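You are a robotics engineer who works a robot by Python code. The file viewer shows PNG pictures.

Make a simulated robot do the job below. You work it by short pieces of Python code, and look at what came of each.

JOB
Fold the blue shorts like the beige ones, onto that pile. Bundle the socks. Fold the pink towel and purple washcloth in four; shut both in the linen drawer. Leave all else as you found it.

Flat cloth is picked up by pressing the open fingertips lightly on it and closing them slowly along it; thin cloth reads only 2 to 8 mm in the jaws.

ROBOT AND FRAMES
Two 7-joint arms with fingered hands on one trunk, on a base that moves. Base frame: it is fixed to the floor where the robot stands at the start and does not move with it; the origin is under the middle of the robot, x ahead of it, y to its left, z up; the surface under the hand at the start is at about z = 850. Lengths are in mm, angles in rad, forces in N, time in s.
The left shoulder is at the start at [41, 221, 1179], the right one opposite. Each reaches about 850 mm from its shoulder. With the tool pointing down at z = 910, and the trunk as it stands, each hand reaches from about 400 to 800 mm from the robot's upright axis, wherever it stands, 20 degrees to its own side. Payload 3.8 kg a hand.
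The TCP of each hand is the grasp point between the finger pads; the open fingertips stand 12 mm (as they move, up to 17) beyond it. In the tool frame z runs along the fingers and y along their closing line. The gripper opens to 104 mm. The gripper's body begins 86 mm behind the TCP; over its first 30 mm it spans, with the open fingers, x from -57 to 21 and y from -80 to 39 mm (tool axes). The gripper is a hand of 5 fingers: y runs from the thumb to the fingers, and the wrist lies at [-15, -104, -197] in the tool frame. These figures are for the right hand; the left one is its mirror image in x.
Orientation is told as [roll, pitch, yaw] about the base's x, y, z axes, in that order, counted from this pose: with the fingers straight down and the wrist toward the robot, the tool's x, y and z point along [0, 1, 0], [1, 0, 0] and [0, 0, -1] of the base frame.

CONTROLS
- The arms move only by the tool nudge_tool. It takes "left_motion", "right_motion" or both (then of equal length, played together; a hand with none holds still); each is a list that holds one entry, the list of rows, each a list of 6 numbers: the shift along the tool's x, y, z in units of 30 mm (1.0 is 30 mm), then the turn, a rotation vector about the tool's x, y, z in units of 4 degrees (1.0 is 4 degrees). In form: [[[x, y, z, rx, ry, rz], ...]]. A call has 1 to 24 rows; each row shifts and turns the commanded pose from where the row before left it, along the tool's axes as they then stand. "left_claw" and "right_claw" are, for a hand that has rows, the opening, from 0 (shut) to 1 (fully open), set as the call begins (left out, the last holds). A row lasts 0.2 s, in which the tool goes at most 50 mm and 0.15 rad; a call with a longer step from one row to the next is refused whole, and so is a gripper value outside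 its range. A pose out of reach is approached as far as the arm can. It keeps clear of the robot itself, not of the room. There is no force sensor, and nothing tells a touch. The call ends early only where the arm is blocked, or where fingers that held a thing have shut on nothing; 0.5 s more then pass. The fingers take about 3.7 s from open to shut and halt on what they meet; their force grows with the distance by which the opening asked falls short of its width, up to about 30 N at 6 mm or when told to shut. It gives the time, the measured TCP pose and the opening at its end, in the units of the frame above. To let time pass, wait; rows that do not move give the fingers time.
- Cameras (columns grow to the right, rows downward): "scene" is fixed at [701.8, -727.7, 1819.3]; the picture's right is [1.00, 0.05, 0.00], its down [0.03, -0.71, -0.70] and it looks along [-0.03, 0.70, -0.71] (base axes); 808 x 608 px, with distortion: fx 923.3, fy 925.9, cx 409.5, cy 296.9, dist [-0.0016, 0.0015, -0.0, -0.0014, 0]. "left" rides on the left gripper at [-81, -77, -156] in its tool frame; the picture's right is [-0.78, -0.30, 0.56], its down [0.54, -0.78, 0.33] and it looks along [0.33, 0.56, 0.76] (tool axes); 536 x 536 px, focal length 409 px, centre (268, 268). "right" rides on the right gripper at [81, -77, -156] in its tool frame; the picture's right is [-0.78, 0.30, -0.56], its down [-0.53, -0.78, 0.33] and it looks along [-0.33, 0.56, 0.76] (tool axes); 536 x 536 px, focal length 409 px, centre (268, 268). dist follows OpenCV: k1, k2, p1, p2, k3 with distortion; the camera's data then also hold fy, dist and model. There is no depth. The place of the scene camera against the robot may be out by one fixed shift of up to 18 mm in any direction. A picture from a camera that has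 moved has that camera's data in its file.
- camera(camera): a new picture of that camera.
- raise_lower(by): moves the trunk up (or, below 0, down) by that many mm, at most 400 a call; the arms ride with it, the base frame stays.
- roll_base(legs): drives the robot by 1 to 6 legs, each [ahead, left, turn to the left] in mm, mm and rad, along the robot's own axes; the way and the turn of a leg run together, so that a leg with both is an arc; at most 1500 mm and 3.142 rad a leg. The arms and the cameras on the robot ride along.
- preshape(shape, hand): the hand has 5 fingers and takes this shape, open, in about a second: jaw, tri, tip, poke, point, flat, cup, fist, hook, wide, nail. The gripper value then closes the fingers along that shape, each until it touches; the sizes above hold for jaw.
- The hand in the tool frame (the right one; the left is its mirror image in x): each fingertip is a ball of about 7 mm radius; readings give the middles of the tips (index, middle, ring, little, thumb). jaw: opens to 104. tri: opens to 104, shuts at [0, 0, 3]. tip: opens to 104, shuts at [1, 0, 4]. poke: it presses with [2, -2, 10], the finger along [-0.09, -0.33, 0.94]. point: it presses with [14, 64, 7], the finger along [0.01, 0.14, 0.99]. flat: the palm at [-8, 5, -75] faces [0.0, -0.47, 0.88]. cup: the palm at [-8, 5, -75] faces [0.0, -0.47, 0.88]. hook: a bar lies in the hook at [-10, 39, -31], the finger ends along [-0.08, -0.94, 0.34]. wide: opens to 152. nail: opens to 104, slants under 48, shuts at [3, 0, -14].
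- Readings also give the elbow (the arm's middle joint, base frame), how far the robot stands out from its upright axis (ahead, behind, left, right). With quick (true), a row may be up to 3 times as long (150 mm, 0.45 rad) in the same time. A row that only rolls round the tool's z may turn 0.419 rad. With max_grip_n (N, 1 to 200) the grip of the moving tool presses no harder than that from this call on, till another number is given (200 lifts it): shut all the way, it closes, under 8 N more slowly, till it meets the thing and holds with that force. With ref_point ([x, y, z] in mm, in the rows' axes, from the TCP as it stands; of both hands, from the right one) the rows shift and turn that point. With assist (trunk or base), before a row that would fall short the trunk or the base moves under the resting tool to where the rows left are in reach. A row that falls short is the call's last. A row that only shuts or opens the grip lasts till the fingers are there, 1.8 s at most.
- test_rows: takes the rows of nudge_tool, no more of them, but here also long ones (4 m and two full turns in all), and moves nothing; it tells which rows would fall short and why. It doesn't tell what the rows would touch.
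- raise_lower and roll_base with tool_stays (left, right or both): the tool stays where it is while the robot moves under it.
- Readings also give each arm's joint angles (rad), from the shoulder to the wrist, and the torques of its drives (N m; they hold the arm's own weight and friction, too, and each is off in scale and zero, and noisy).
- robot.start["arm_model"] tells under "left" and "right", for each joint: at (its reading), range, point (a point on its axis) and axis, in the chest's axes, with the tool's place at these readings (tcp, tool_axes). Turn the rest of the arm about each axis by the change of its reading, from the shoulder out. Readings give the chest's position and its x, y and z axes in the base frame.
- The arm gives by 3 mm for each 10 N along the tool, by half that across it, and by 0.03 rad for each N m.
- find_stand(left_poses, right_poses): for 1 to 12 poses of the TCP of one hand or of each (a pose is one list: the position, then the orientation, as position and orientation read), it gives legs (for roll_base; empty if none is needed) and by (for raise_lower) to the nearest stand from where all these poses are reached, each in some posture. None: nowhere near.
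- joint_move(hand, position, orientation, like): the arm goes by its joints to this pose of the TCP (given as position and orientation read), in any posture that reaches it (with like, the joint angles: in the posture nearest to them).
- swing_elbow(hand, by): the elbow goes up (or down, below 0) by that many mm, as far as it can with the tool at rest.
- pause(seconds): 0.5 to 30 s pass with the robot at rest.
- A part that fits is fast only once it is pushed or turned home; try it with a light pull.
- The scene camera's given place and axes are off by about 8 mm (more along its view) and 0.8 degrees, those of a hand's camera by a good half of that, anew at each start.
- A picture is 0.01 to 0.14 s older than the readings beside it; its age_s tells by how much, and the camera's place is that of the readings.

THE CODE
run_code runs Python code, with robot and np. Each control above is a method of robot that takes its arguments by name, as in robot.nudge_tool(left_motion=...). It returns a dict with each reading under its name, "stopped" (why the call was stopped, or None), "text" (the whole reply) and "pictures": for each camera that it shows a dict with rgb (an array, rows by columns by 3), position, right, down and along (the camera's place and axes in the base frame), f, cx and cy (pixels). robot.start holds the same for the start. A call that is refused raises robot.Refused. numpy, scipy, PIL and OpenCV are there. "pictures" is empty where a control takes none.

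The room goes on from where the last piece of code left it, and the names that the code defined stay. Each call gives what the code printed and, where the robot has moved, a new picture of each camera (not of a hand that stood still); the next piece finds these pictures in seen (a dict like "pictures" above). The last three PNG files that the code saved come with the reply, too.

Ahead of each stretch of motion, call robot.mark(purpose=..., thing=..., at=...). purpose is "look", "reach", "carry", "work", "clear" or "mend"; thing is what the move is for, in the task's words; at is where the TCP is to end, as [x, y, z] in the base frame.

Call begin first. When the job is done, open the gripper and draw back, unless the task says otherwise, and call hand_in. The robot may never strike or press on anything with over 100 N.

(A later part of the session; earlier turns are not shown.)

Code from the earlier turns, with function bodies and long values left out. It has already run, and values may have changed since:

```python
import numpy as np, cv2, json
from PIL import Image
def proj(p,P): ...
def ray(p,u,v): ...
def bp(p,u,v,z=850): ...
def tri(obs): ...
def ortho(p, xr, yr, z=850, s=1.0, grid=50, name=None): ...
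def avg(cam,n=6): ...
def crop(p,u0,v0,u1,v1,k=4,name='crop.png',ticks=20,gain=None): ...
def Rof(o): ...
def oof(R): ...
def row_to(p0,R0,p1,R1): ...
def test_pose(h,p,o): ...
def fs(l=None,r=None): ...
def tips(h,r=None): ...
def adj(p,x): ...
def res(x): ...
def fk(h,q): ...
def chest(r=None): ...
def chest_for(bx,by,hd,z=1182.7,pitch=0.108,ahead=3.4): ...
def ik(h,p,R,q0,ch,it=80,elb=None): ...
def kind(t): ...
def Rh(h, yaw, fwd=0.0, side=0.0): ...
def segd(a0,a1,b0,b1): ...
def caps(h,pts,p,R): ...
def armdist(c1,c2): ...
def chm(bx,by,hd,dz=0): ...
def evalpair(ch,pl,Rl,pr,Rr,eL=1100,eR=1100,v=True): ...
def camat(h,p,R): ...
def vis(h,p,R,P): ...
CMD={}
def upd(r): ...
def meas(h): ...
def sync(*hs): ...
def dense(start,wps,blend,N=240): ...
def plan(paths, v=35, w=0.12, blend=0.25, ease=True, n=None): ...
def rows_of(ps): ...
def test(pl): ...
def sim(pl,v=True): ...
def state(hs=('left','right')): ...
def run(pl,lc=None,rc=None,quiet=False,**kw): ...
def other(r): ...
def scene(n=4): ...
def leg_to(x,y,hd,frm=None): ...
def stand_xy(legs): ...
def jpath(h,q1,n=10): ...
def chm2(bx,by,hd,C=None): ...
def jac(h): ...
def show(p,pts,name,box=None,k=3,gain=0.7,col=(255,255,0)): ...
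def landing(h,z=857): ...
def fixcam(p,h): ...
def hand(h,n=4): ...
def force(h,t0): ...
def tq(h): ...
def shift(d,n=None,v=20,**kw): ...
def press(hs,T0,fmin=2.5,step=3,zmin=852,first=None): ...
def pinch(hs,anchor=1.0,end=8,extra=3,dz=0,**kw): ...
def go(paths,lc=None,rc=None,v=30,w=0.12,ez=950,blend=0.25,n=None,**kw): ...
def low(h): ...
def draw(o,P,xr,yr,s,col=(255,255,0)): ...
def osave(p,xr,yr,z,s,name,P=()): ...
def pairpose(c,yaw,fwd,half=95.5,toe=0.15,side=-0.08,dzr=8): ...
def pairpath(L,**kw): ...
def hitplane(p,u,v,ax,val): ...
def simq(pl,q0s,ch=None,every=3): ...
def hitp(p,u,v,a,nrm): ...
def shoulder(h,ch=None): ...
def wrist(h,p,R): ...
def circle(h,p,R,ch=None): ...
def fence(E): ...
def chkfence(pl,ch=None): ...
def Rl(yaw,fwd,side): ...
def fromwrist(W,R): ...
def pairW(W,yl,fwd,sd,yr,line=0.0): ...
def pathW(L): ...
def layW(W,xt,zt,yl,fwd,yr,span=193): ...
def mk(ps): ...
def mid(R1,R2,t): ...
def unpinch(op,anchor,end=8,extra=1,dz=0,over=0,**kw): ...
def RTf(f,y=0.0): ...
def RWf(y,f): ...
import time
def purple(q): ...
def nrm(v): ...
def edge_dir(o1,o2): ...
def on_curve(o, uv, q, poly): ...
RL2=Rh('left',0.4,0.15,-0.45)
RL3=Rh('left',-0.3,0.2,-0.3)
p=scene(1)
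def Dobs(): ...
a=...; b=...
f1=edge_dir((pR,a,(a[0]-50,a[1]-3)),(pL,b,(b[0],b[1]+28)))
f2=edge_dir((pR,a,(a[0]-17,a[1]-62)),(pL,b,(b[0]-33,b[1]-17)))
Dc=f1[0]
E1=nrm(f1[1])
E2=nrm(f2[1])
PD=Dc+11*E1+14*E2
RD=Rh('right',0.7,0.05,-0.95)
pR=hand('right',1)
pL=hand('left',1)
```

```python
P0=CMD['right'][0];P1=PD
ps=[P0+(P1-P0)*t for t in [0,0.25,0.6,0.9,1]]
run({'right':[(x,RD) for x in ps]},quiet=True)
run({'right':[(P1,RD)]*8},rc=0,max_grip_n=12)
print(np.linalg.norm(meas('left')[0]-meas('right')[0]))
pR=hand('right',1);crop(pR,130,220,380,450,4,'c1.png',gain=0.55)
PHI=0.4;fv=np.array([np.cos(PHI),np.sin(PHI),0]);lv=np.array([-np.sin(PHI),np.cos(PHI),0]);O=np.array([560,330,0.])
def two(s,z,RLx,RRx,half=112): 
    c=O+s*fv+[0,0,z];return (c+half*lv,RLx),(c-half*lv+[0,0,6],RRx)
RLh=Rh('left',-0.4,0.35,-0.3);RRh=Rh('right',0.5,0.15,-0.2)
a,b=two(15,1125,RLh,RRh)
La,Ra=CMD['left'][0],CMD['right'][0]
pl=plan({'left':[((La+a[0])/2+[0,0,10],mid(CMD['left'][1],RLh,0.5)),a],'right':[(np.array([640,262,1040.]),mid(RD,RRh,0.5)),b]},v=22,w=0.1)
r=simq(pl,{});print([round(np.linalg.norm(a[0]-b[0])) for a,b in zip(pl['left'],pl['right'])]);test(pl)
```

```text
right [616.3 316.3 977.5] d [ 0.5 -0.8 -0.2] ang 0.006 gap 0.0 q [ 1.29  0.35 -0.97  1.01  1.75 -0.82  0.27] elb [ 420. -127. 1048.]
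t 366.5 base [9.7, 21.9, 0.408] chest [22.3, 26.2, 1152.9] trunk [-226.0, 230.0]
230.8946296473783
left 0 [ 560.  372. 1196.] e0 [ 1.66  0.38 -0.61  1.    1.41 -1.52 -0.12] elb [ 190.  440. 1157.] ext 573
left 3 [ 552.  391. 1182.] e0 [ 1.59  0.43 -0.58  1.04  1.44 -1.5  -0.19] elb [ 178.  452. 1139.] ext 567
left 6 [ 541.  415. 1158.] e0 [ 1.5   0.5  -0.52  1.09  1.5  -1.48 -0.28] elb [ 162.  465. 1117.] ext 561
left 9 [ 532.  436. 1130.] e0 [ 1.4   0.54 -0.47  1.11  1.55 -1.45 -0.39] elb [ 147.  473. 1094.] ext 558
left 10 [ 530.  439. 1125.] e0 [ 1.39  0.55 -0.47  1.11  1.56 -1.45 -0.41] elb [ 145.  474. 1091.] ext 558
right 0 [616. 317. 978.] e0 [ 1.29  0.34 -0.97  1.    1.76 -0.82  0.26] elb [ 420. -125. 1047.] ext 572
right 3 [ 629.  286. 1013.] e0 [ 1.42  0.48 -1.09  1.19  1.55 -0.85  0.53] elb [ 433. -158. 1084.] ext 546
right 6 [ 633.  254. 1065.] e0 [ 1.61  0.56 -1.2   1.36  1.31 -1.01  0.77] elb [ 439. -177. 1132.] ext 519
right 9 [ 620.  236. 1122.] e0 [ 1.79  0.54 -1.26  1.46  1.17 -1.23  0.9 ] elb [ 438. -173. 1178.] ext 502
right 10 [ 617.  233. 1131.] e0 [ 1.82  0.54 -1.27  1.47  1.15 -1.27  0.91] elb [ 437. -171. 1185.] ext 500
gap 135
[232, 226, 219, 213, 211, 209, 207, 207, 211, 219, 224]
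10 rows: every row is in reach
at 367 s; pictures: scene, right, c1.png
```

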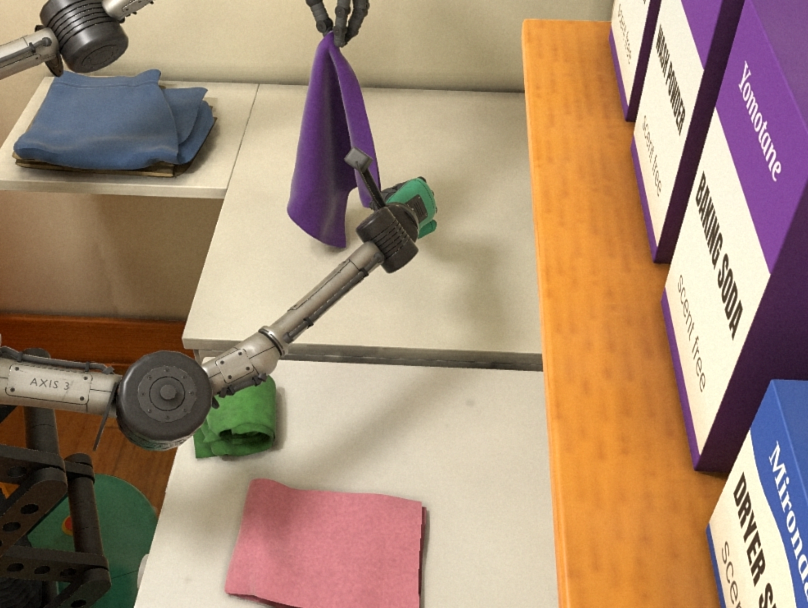

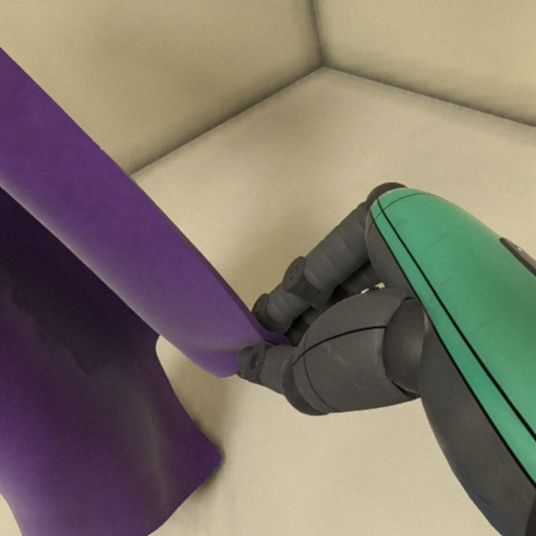

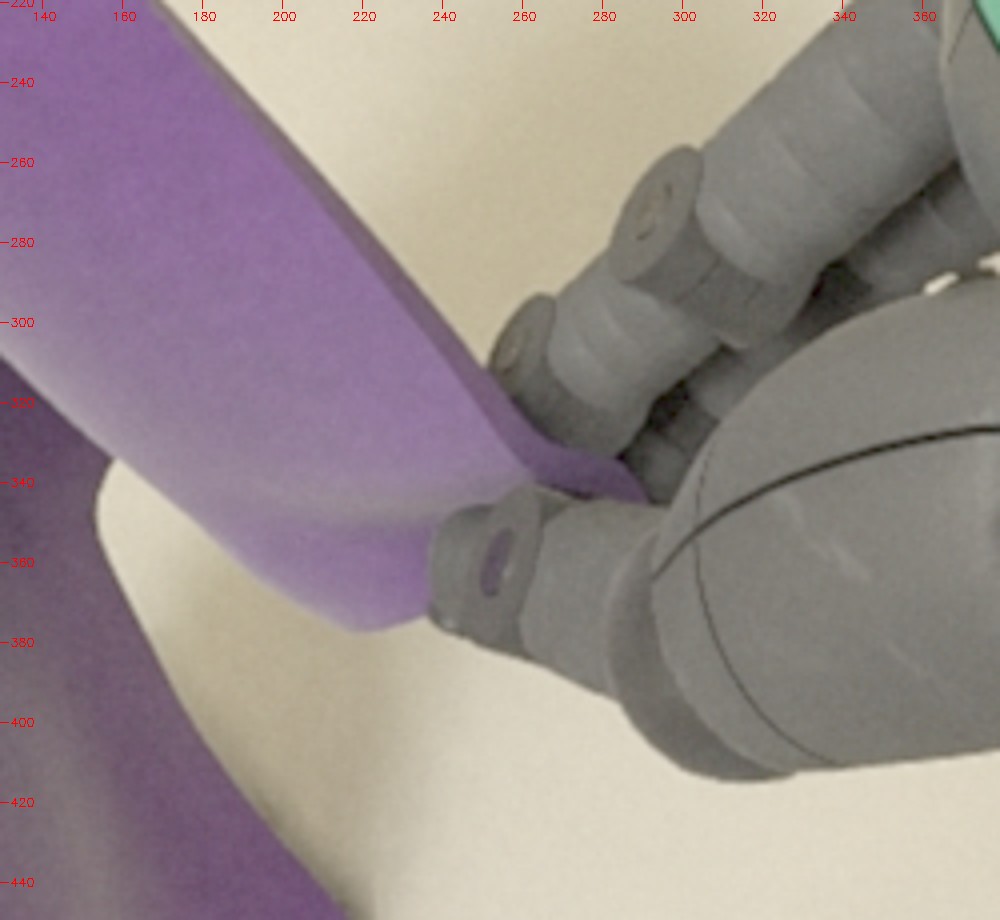

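```python
robot.mark(purpose='work',thing='washcloth, spread it out',at=[574,336,1125])
run(pl)
time.sleep(1.0)
p=scene(1);pR=hand('right',1);pL=hand('left',1)
crop(p,230,20,450,300,4,'c1.png',gain=0.55)
```

```text
left [ 531.5  438.7 1124.7] d [ 1.3 -0.3 -0.3] ang 0.004 gap 0.0 q [ 1.39  0.54 -0.46  1.11  1.55 -1.46 -0.41] elb [ 147.  472. 1092.]
right [ 618.2  231.2 1130.6] d [ 0.8 -1.5 -0.4] ang 0.005 gap 0.0 q [ 1.83  0.54 -1.28  1.47  1.15 -1.26  0.91] elb [ 437. -173. 1187.]
t 369.2 base [9.7, 21.9, 0.408] chest [22.2, 26.2, 1153.2] trunk [-226.0, 230.0]
at 370 s; pictures: scene, right, left, c1.png
```

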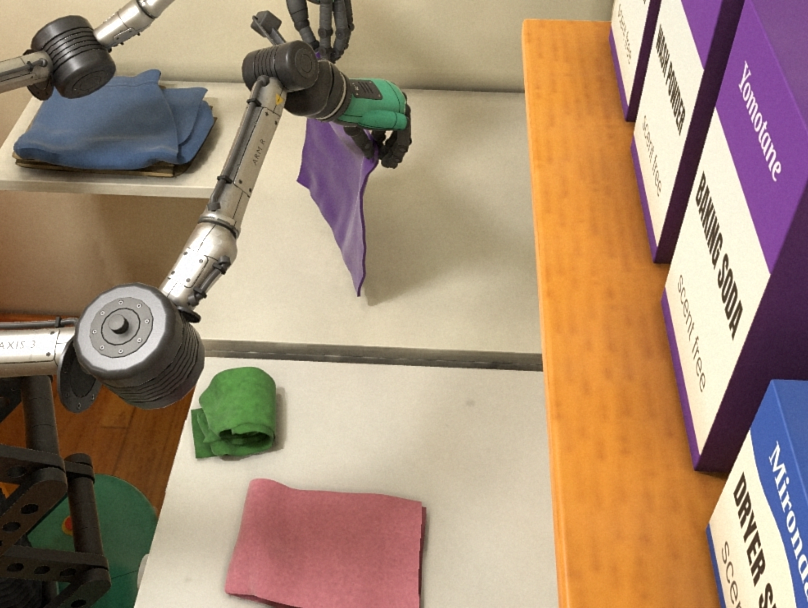

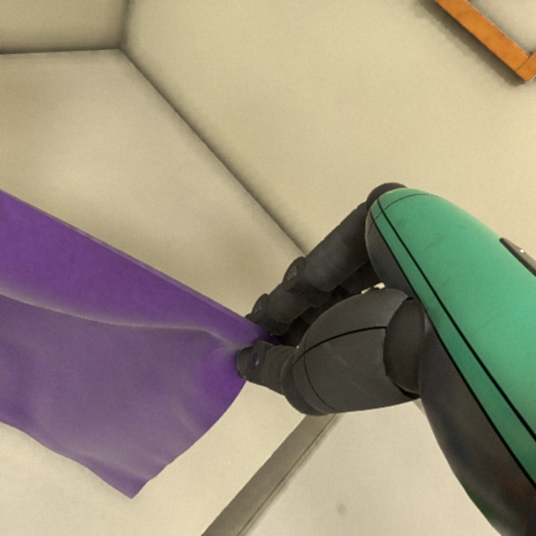

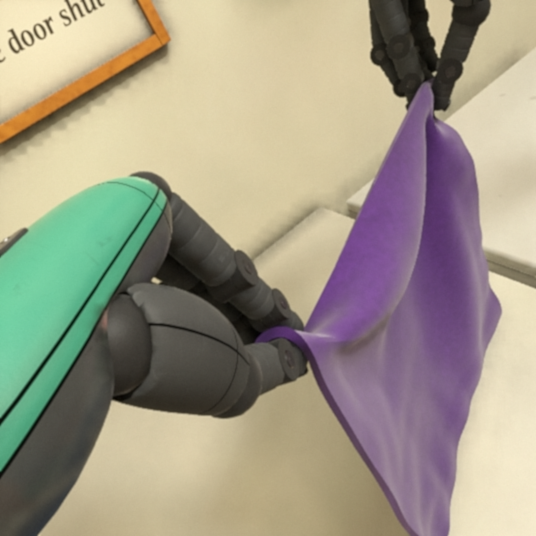

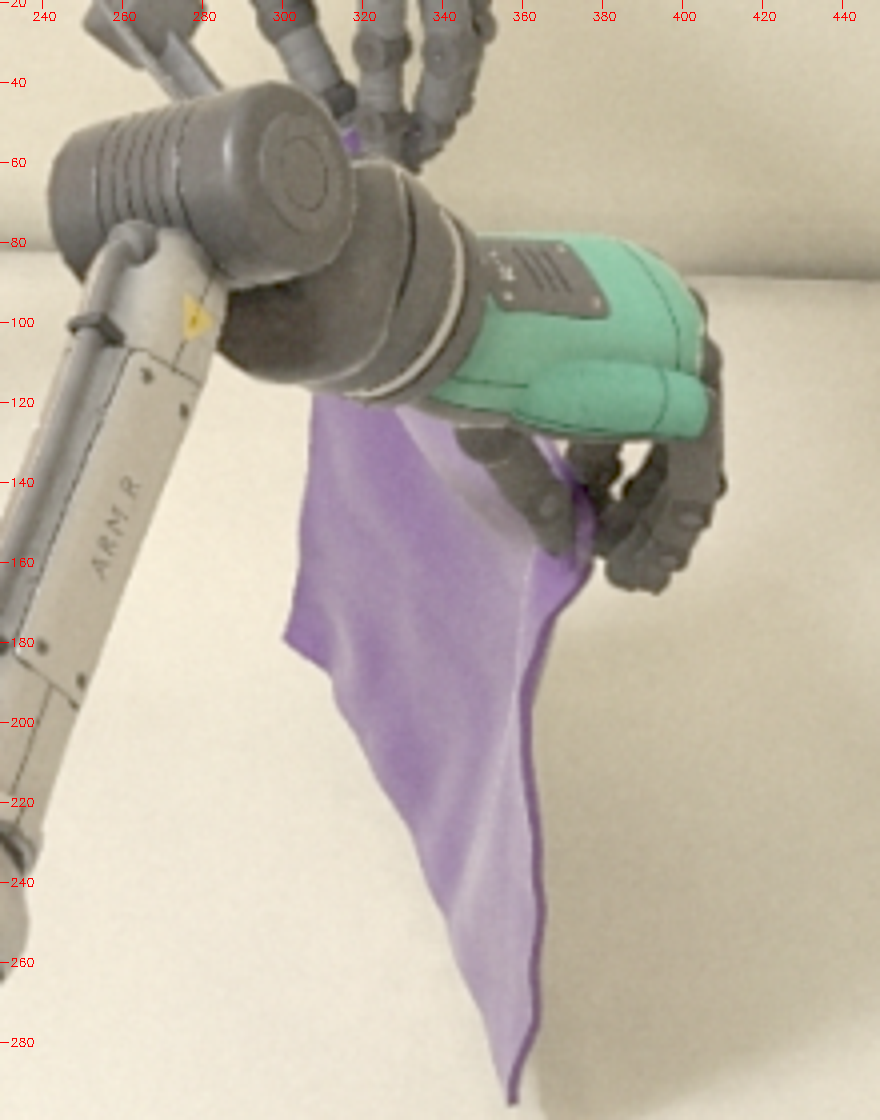

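```python
robot.mark(purpose='work',thing='washcloth, first fold',at=[455,285,990])
RLm=Rh('left',-0.35,0.35,-0.3);RRm=Rh('right',0.5,0.2,-0.2)
W=[two(22,1108,RLh,RRh),two(0,1088,RLh,RRh),two(-50,1048,RLm,RRm),two(-122,988,RLm,RRm)]
pl=plan({'left':[w[0] for w in W],'right':[w[1] for w in W]},v=18,w=0.1);sim(pl);chkfence(pl)
if test(pl): run(pl)
p=scene(4);pR=hand('right',2);pL=hand('left',2)
osave(p,(360,680),(130,520),854,2.5,'o.png');osave(pR,(360,680),(130,520),861,2.5,'oR.png');osave(pL,(360,680),(130,520),854,2.5,'oL.png')
```

```text
left maxerr 0 min elbow z 992 end q [ 0.58  0.9  -0.2   1.92  1.62 -1.15 -0.25] elbow [-23. 493. 992.] ext 406
right maxerr 0 min elbow z 1126 end q [ 1.59  0.86 -1.41  2.2   0.78 -1.25  1.38] elbow [ 421. -262. 1126.] ext 336
arm gap 164
[(300, 558), (302, 559), (301, 557), (287, 543), (271, 527), (255, 510), (240, 493), (225, 476), (213, 462), (200, 448), (188, 435), (176, 422), (165, 411), (160, 406)]
13 rows: every row is in reach
left [405.4 385.4 987.5] d [ 1.4 -0.2 -0.5] ang 0.005 gap 0.0 q [ 0.59  0.92 -0.22  1.91  1.63 -1.14 -0.26] elb [-23. 495. 996.]
right [491.9 178.5 993.5] d [ 0.7 -0.8 -0.5] ang 0.007 gap 0.0 q [ 1.59  0.86 -1.41  2.2   0.78 -1.25  1.39] elb [ 421. -262. 1127.]
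t 373.5 base [9.7, 21.9, 0.408] chest [22.2, 26.1, 1153.4] trunk [-226.0, 230.0]
at 374 s; pictures: scene, right, left, o.png, oR.png, oL.png
```

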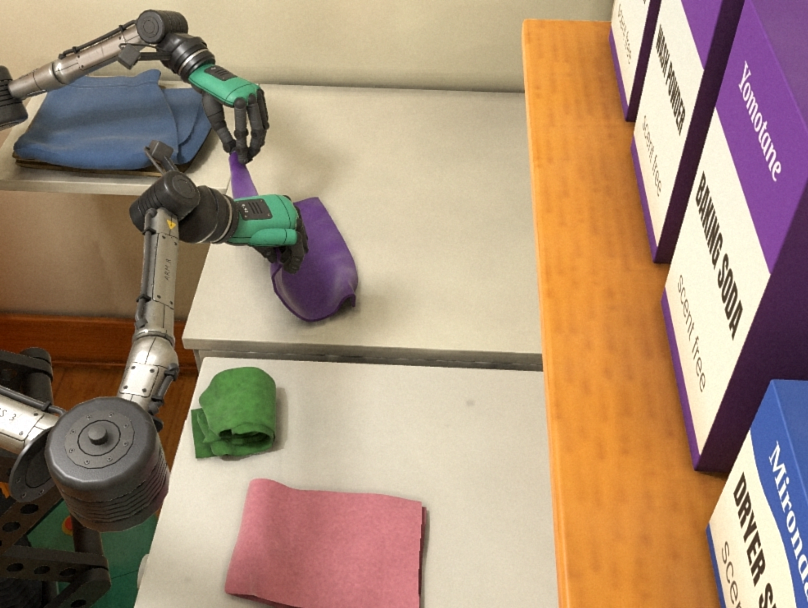

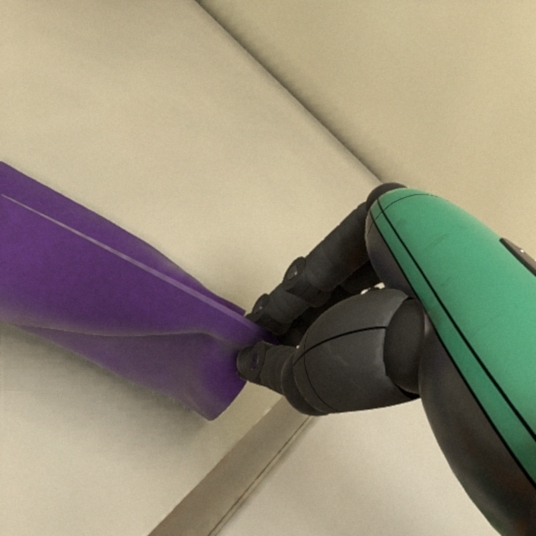

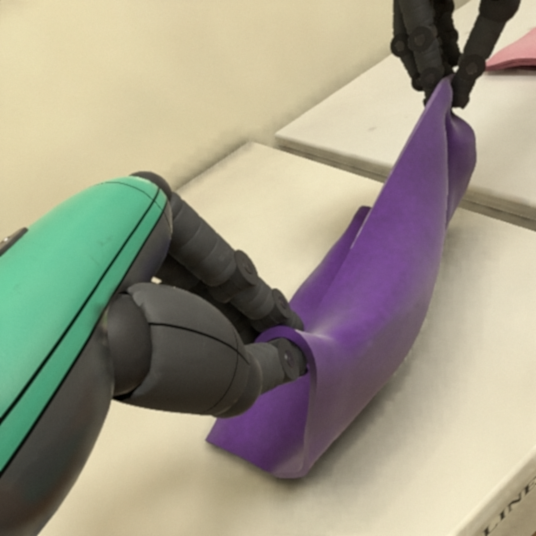

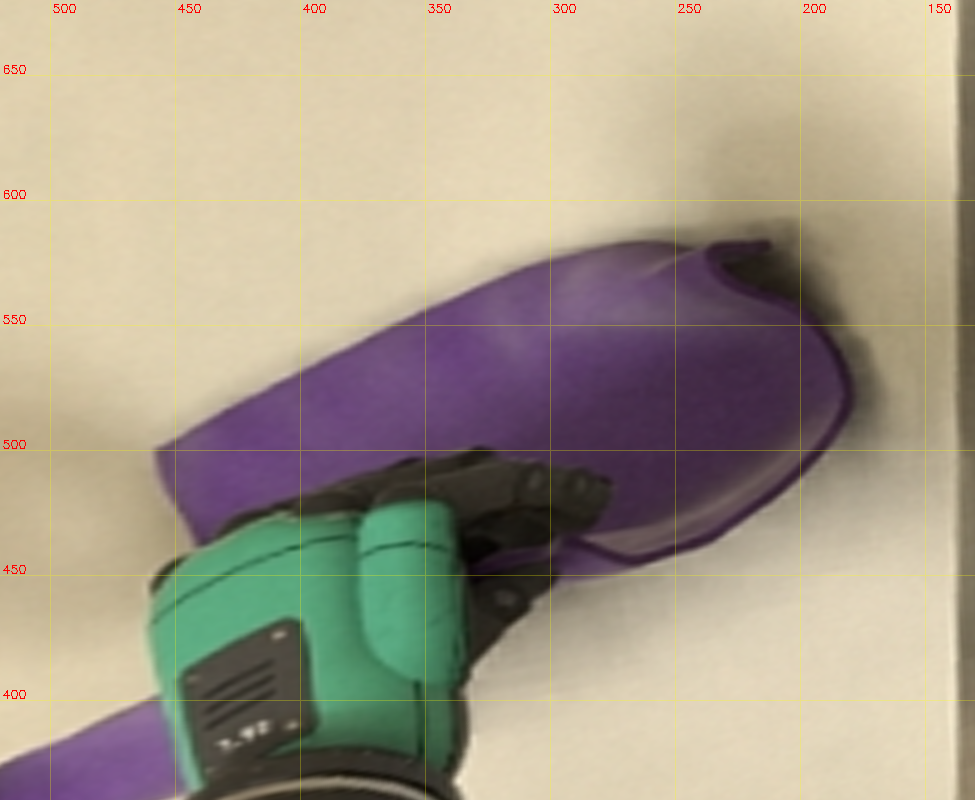

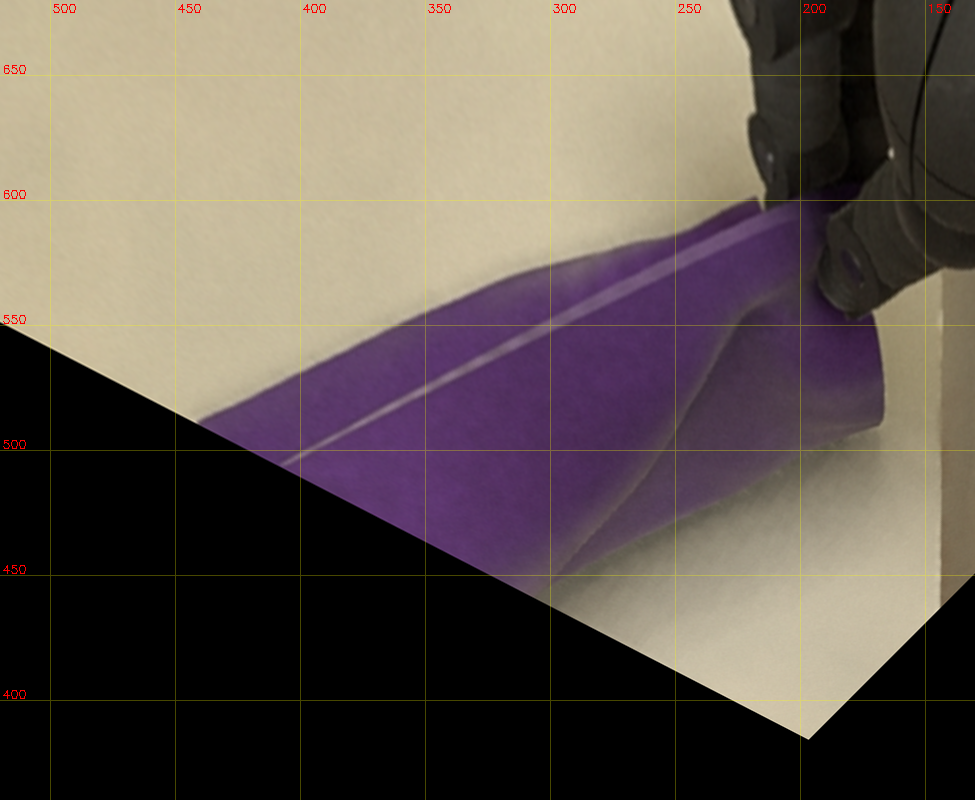

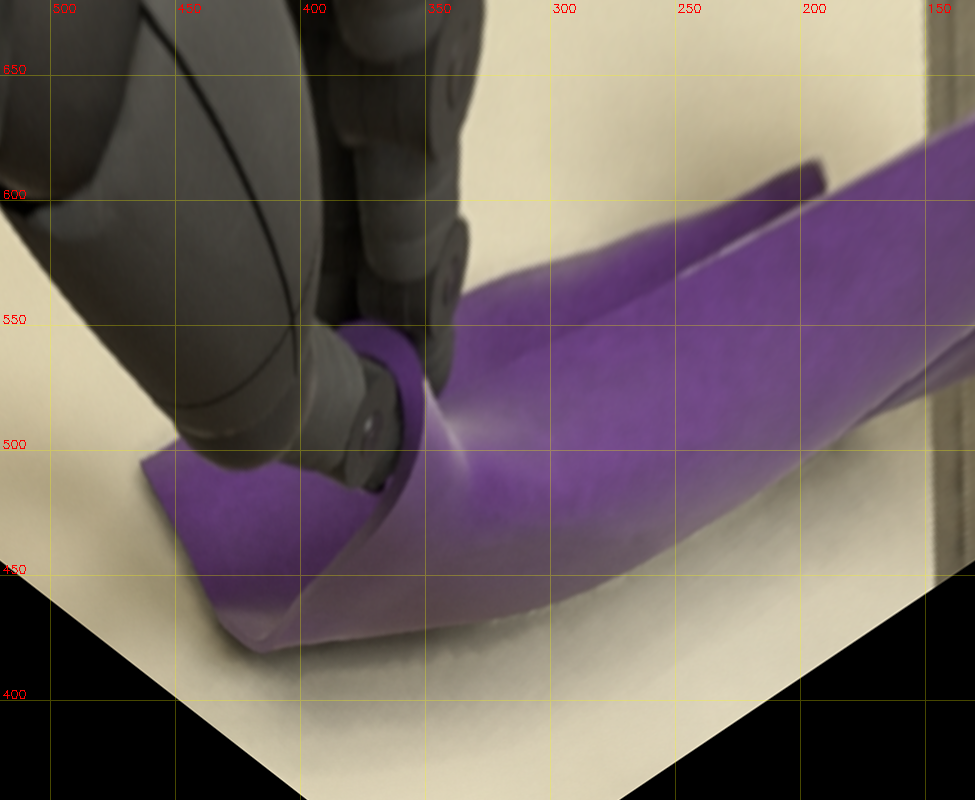

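```python
LAB=pL
W=[two(-135,1000,RLm,RRm),two(-150,1004,RLm,RRm)]
pl=plan({'left':[w[0] for w in W],'right':[w[1] for w in W]},v=14,w=0.1);sim(pl);chkfence(pl)
if test(pl): run(pl)
p=scene(4);pR=hand('right',2);pL=hand('left',2)
crop(p,220,170,400,340,5,'c.png',gain=0.55)
```

```text
left maxerr 0 min elbow z 995 end q [ 0.49  0.99 -0.13  2.03  1.67 -1.12 -0.2 ] elbow [ -48.  500. 1004.] ext 379
right maxerr 0 min elbow z 1127 end q [ 1.62  0.88 -1.38  2.29  0.82 -1.31  1.42] elbow [ 419. -269. 1134.] ext 311
arm gap 165
[(160, 406), (156, 402), (149, 393), (140, 384), (135, 379)]
4 rows: every row is in reach
left [ 378.9  374.9 1003.6] d [ 0.7  0.2 -0.4] ang 0.006 gap 0.0 q [ 0.5   0.98 -0.13  2.02  1.66 -1.13 -0.2 ] elb [ -46.  500. 1004.]
right [ 465.7  167.8 1010. ] d [ 0.2 -0.6  0. ] ang 0.006 gap 0.0 q [ 1.61  0.88 -1.37  2.29  0.82 -1.32  1.42] elb [ 419. -268. 1132.]
t 374.9 base [9.7, 21.9, 0.408] chest [21.9, 26.1, 1153.4] trunk [-226.0, 230.0]
at 375 s; pictures: scene, right, left, c.png
```

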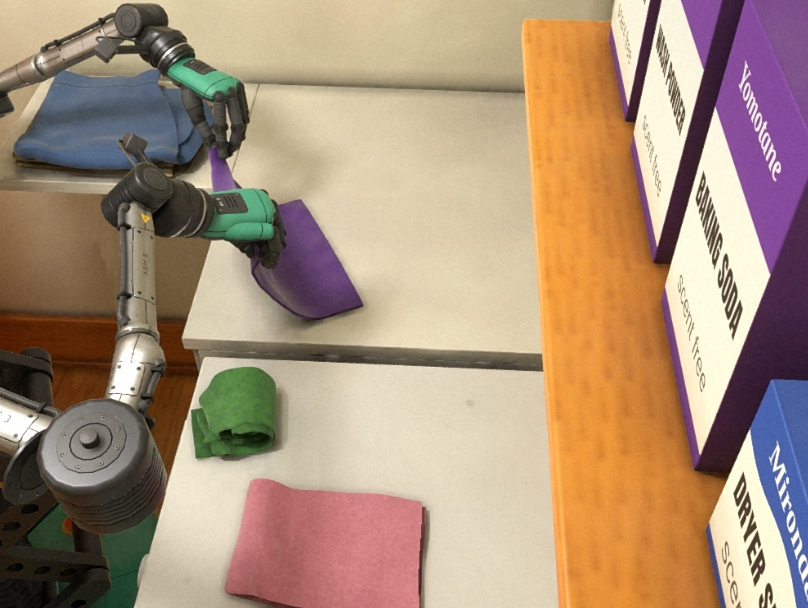

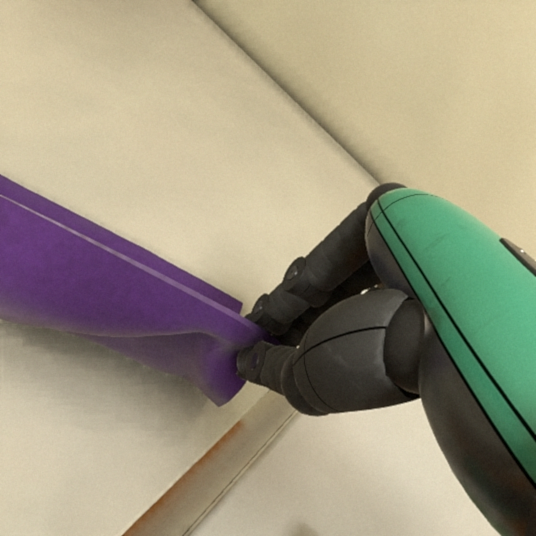

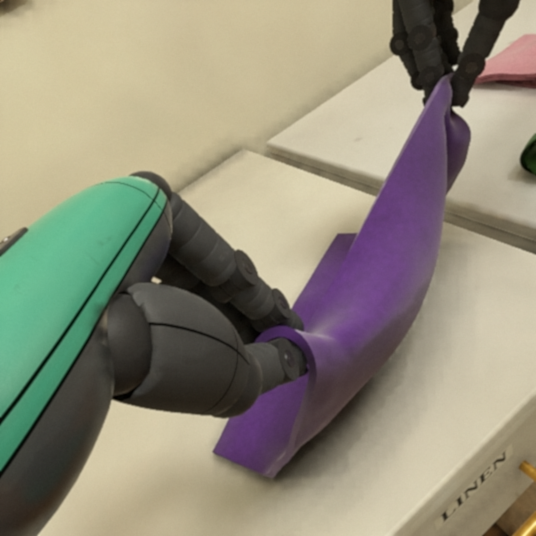

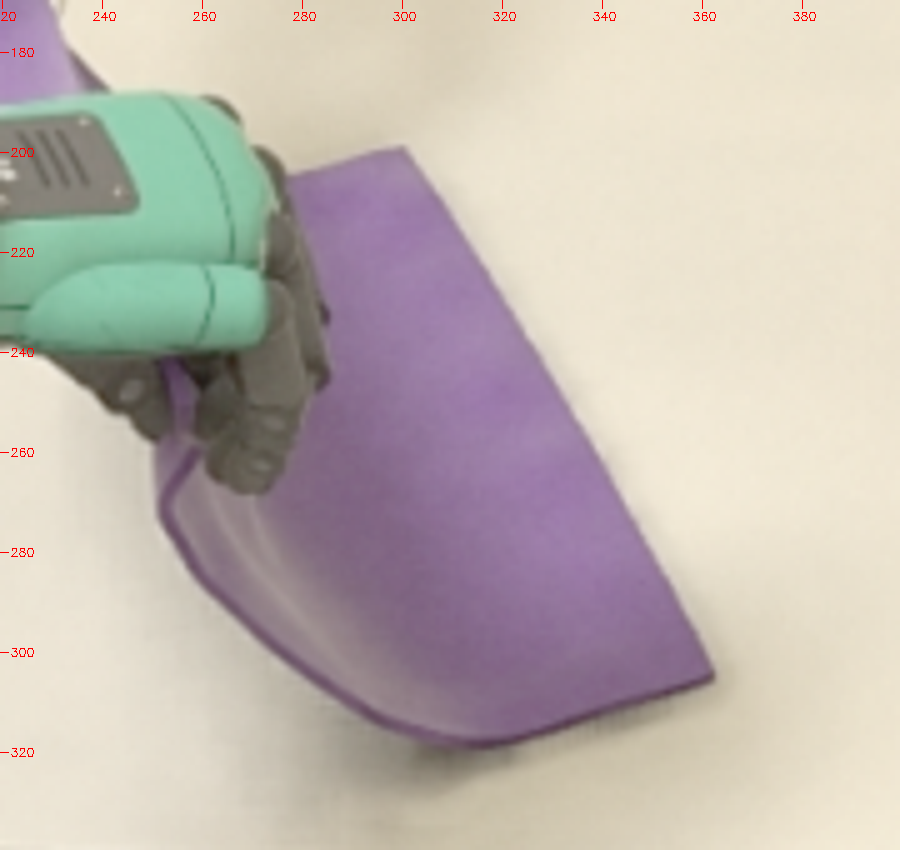

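```python
LAB2=pL
Bc=bp(p,300.3,199,855);Ac=bp(p,362.5,304.5,855);print(Bc,Ac,np.linalg.norm(Bc-Ac))
print('left cam',bp(pL,213,451,855),bp(pL,356,233,855))
Bc=np.array(Bc,float);Ac=np.array(Ac,float);lv=nrm((Bc-Ac)*[1,1,0]);fv=np.array([lv[1],-lv[0],0]);PHI=np.arctan2(fv[1],fv[0]);print(PHI)
FL=Bc-12*fv-17*lv;FR=Ac-17*fv+14*lv;FL[2]=870;FR[2]=877;print(FL,FR,np.linalg.norm(FL-FR))
RLe=Rh('left',-0.6,0.25,-0.15);RRe=Rh('right',0.45,-0.1,-0.1)
off=[(-112,105,0.25),(-85,88,0.5),(-42,52,0.8),(-12,20,1.0)]
paths={'left':[(FL+s*fv+[0,0,z],mid(RLm,RLe,t)) for s,z,t in off],'right':[(FR+s*fv+[0,0,z],mid(RRm,RRe,t)) for s,z,t in off]}
print((CMD['left'][0]-FL)@fv,(CMD['right'][0]-FR)@fv,(CMD['left'][0]-FL)@lv,(CMD['right'][0]-FR)@lv)
pl=plan(paths,v=16,w=0.1);r=simq(pl,{});print([round(np.linalg.norm(a[0]-b[0])) for a,b in zip(pl['left'],pl['right'])]);test(pl)
```

```text
[473.  449.3 855. ] [595.5 215.7 855. ] 263.7711318548715
left cam [467.8 455.3 855. ] [574.7 208.9 855. ]
0.4829770649593221
[470.268 428.672 870.   ] [573.943 220.204 877.   ] 232.9300320375154
-106.55756232929512 -120.12310319808947 -5.011431857962419 4.530399294135853
left 0 [ 378.  375. 1004.] e0 [ 0.5   0.98 -0.13  2.03  1.66 -1.13 -0.2 ] elb [ -47.  499. 1004.] ext 379
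left 3 [376. 379. 973.] e0 [ 0.47  0.97 -0.15  1.99  1.66 -1.14 -0.32] elb [-49. 496. 998.] ext 388
left 6 [408. 396. 946.] e0 [ 0.62  0.88 -0.29  1.81  1.62 -1.2  -0.47] elb [-11. 491. 990.] ext 431
left 9 [438. 412. 916.] e0 [ 0.73  0.78 -0.39  1.61  1.58 -1.24 -0.61] elb [ 23. 482. 984.] ext 472
left 12 [460. 423. 890.] e0 [ 0.8   0.71 -0.44  1.46  1.56 -1.26 -0.73] elb [ 47. 474. 983.] ext 502
right 0 [ 465.  168. 1010.] e0 [ 1.61  0.88 -1.37  2.29  0.82 -1.31  1.42] elb [ 419. -269. 1132.] ext 311
right 3 [479. 171. 980.] e0 [ 1.58  0.84 -1.41  2.2   0.85 -1.31  1.37] elb [ 422. -257. 1125.] ext 337
right 6 [512. 188. 953.] e0 [ 1.58  0.74 -1.44  1.98  0.92 -1.29  1.28] elb [ 430. -228. 1120.] ext 390
right 9 [542. 203. 923.] e0 [ 1.56  0.63 -1.46  1.77  0.96 -1.25  1.19] elb [ 435. -199. 1112.] ext 438
right 12 [563. 215. 897.] e0 [ 1.54  0.55 -1.48  1.61  0.99 -1.22  1.12] elb [ 436. -176. 1105.] ext 473
gap 164
[224, 226, 230, 233, 233, 233, 233, 233, 233, 233, 233, 233, 233]
12 rows: every row is in reach
at 375 s; pictures: scene
```

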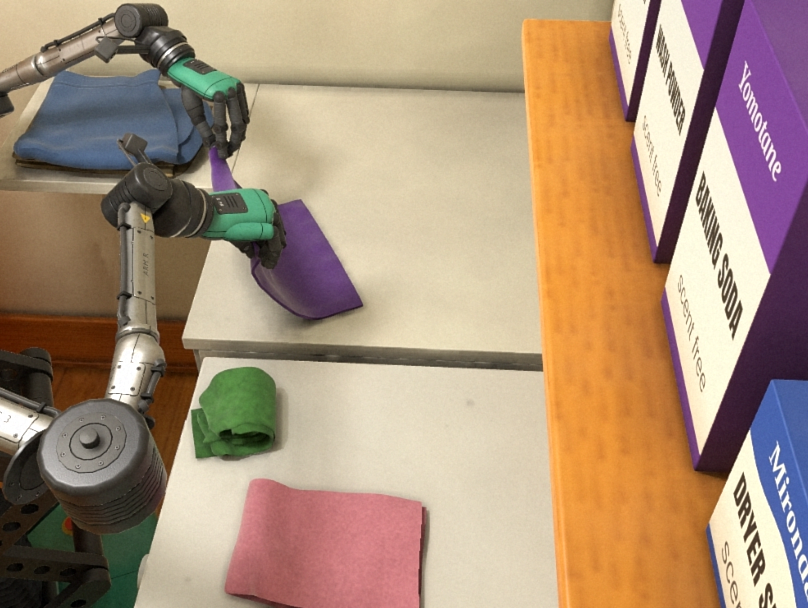

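```python
FL=FL-2*lv;FR=FR+1*lv
off=[(-102,108,0.25),(-78,85,0.5),(-42,52,0.8),(-16,24,1.0)]
paths={'left':[(FL+s*fv+[0,0,z],mid(RLm,RLe,t)) for s,z,t in off],'right':[(FR+s*fv+[0,0,z],mid(RRm,RRe,t)) for s,z,t in off]}
go(paths,v=15,w=0.1)
p=scene(4);pR=hand('right',2);pL=hand('left',2)
crop(p,200,150,400,340,5,'c.png',gain=0.55);osave(pL,(330,560),(320,520),855,4,'oL.png',landing('left',855));osave(pR,(440,670),(130,330),862,4,'oR.png',landing('right',862))
```

```text
left maxerr 0 min elbow z 983 end q [ 0.79  0.72 -0.44  1.49  1.56 -1.26 -0.71] elbow [ 44. 476. 983.] ext 497
right maxerr 0 min elbow z 1106 end q [ 1.54  0.56 -1.48  1.63  0.99 -1.23  1.13] elbow [ 436. -178. 1106.] ext 469
arm gap 161
12 rows: every row is in reach
left [457.6 419.5 893.5] d [ 0.6  0.  -0.5] ang 0.004 gap 0.0 q [ 0.79  0.71 -0.43  1.48  1.56 -1.26 -0.72] elb [ 46. 475. 982.]
right [559.8 213.1 900.3] d [ 0.5 -0.6 -0.7] ang 0.004 gap 0.0 q [ 1.54  0.56 -1.47  1.63  0.99 -1.23  1.12] elb [ 436. -178. 1105.]
t 378.1 base [9.7, 21.9, 0.408] chest [22.2, 26.2, 1153.1] trunk [-226.0, 230.0]
at 378 s; pictures: scene, right, left, c.png, oL.png, oR.png
```

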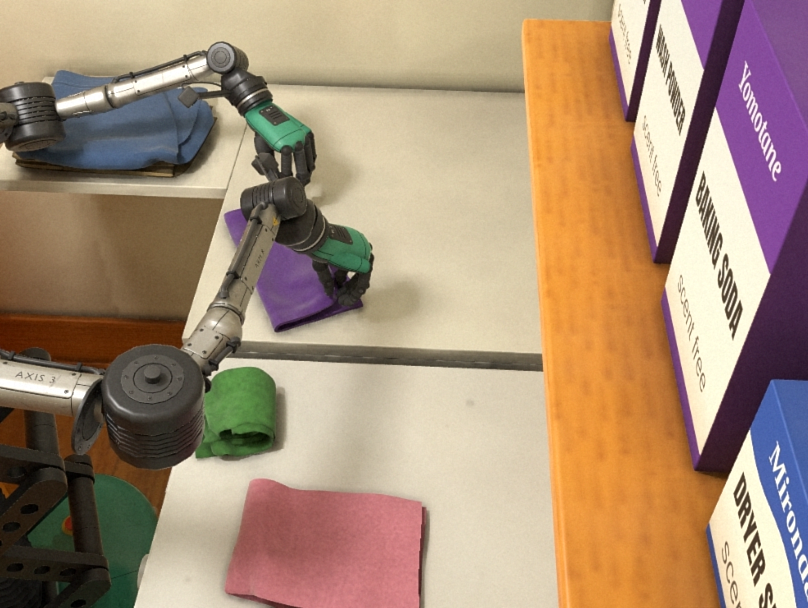

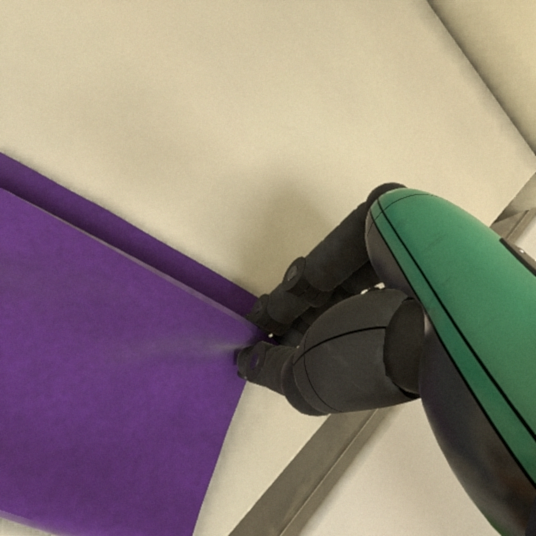

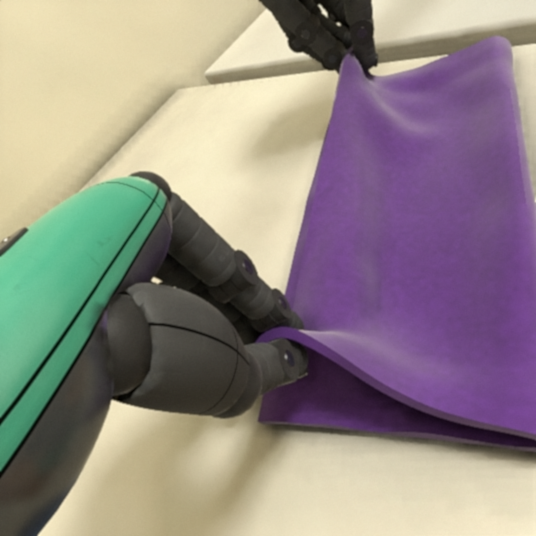

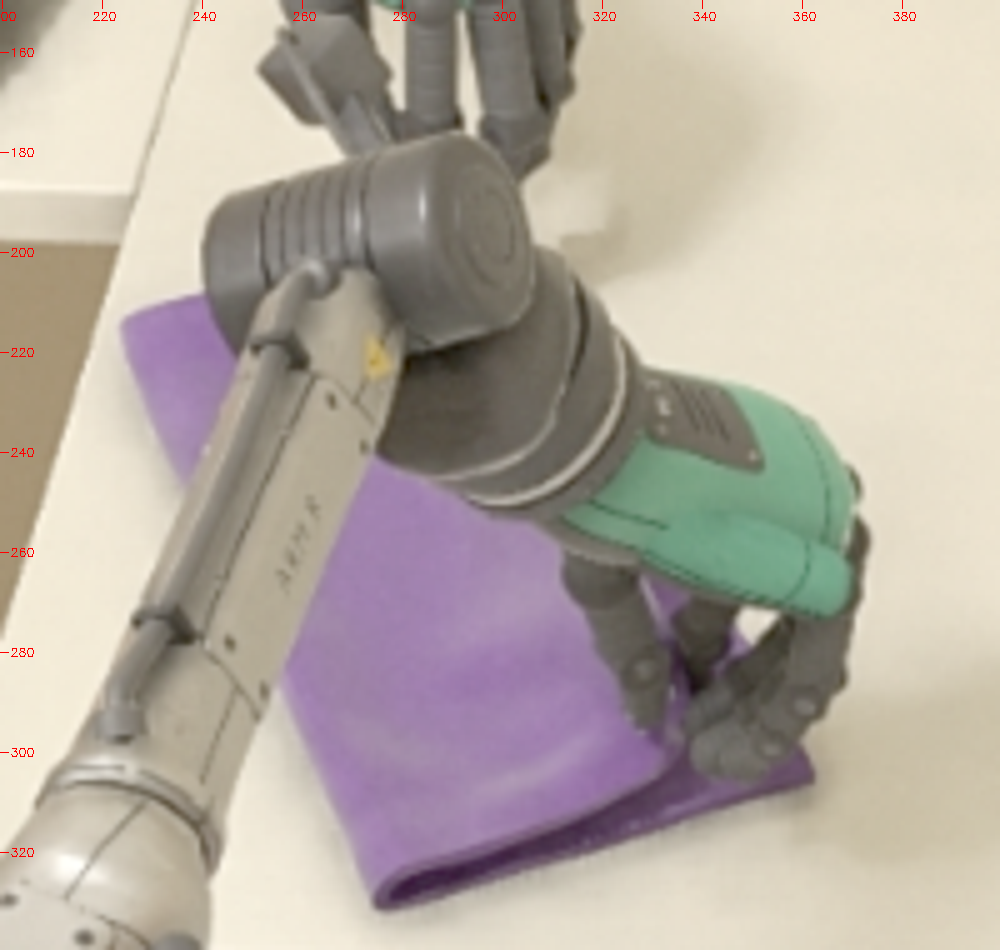

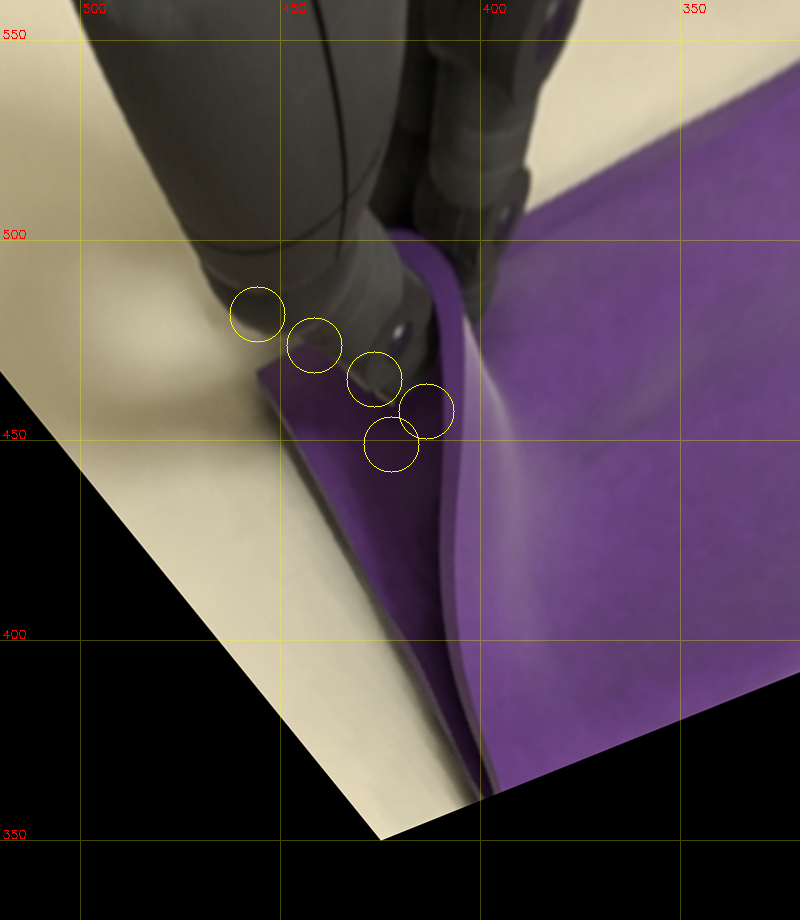

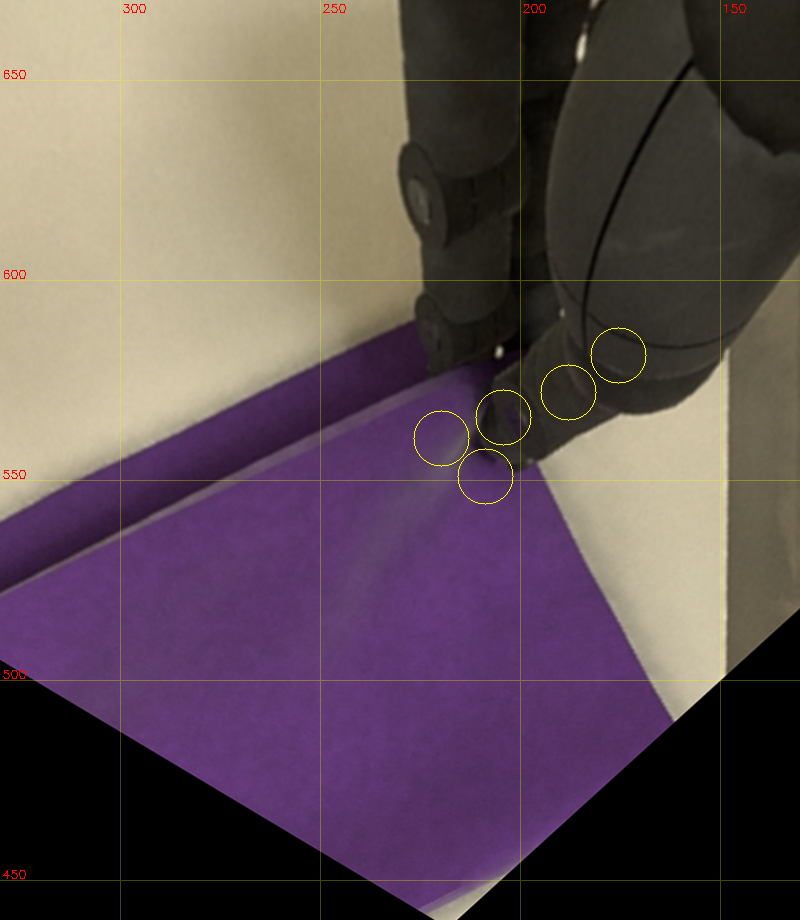

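```python
FL=np.array([467,430,869.]);FR=np.array([573,224,877.])
go({'left':[(FL,RLe)],'right':[(FR,RRe)]},v=10)
robot.mark(purpose='clear',thing='washcloth',at=[520,325,940])
zs=[0,0,0,1,2,4,8,16,30,48,62]
pl={h:[(CMD[h][0]+[0,0,z],CMD[h][1]) for z in zs] for h in ['left','right']}
if test(pl): run(pl,lc=34,rc=34)
p=scene(4);pR=hand('right',2);pL=hand('left',2)
crop(p,200,150,400,340,5,'c.png',gain=0.55);osave(pL,(330,620),(150,500),859,2.5,'oL.png');osave(pR,(330,620),(150,500),866,2.5,'oR.png')
```

```text
left maxerr 0 min elbow z 978 end q [ 0.8   0.68 -0.45  1.38  1.55 -1.25 -0.8 ] elbow [ 54. 469. 978.] ext 516
right maxerr 0 min elbow z 1096 end q [ 1.51  0.51 -1.49  1.53  0.97 -1.18  1.1 ] elbow [ 435. -164. 1096.] ext 489
arm gap 161
5 rows: every row is in reach
left [467.4 429.7 868.7] d [ 0.4 -0.3 -0.3] ang 0.003 gap 0.0 q [ 0.8   0.67 -0.45  1.38  1.55 -1.25 -0.8 ] elb [ 55. 468. 978.]
right [573.3 223.8 877. ] d [ 0.3 -0.2  0. ] ang 0.004 gap 0.0 q [ 1.5   0.51 -1.48  1.53  0.97 -1.18  1.1 ] elb [ 435. -164. 1095.]
t 379.7 base [9.7, 21.9, 0.408] chest [21.9, 26.0, 1153.1] trunk [-226.0, 230.0]
10 rows: every row is in reach
left [468.1 430.3 930.7] d [ 1.1  0.3 -0.3] ang 0.002 gap 34.8 q [ 0.89  0.7  -0.43  1.43  1.56 -1.33 -0.69] elb [ 64. 478. 997.]
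right [573.4 223.3 938.9] d [ 0.4 -0.7 -0.1] ang 0.004 gap 33.6 q [ 1.6   0.52 -1.43  1.55  1.05 -1.28  1.06] elb [ 438. -165. 1121.]
t 382.7 base [9.7, 21.9, 0.408] chest [22.1, 26.1, 1153.1] trunk [-226.0, 230.0]
at 383 s; pictures: scene, right, left, c.png, oL.png, oR.png
```

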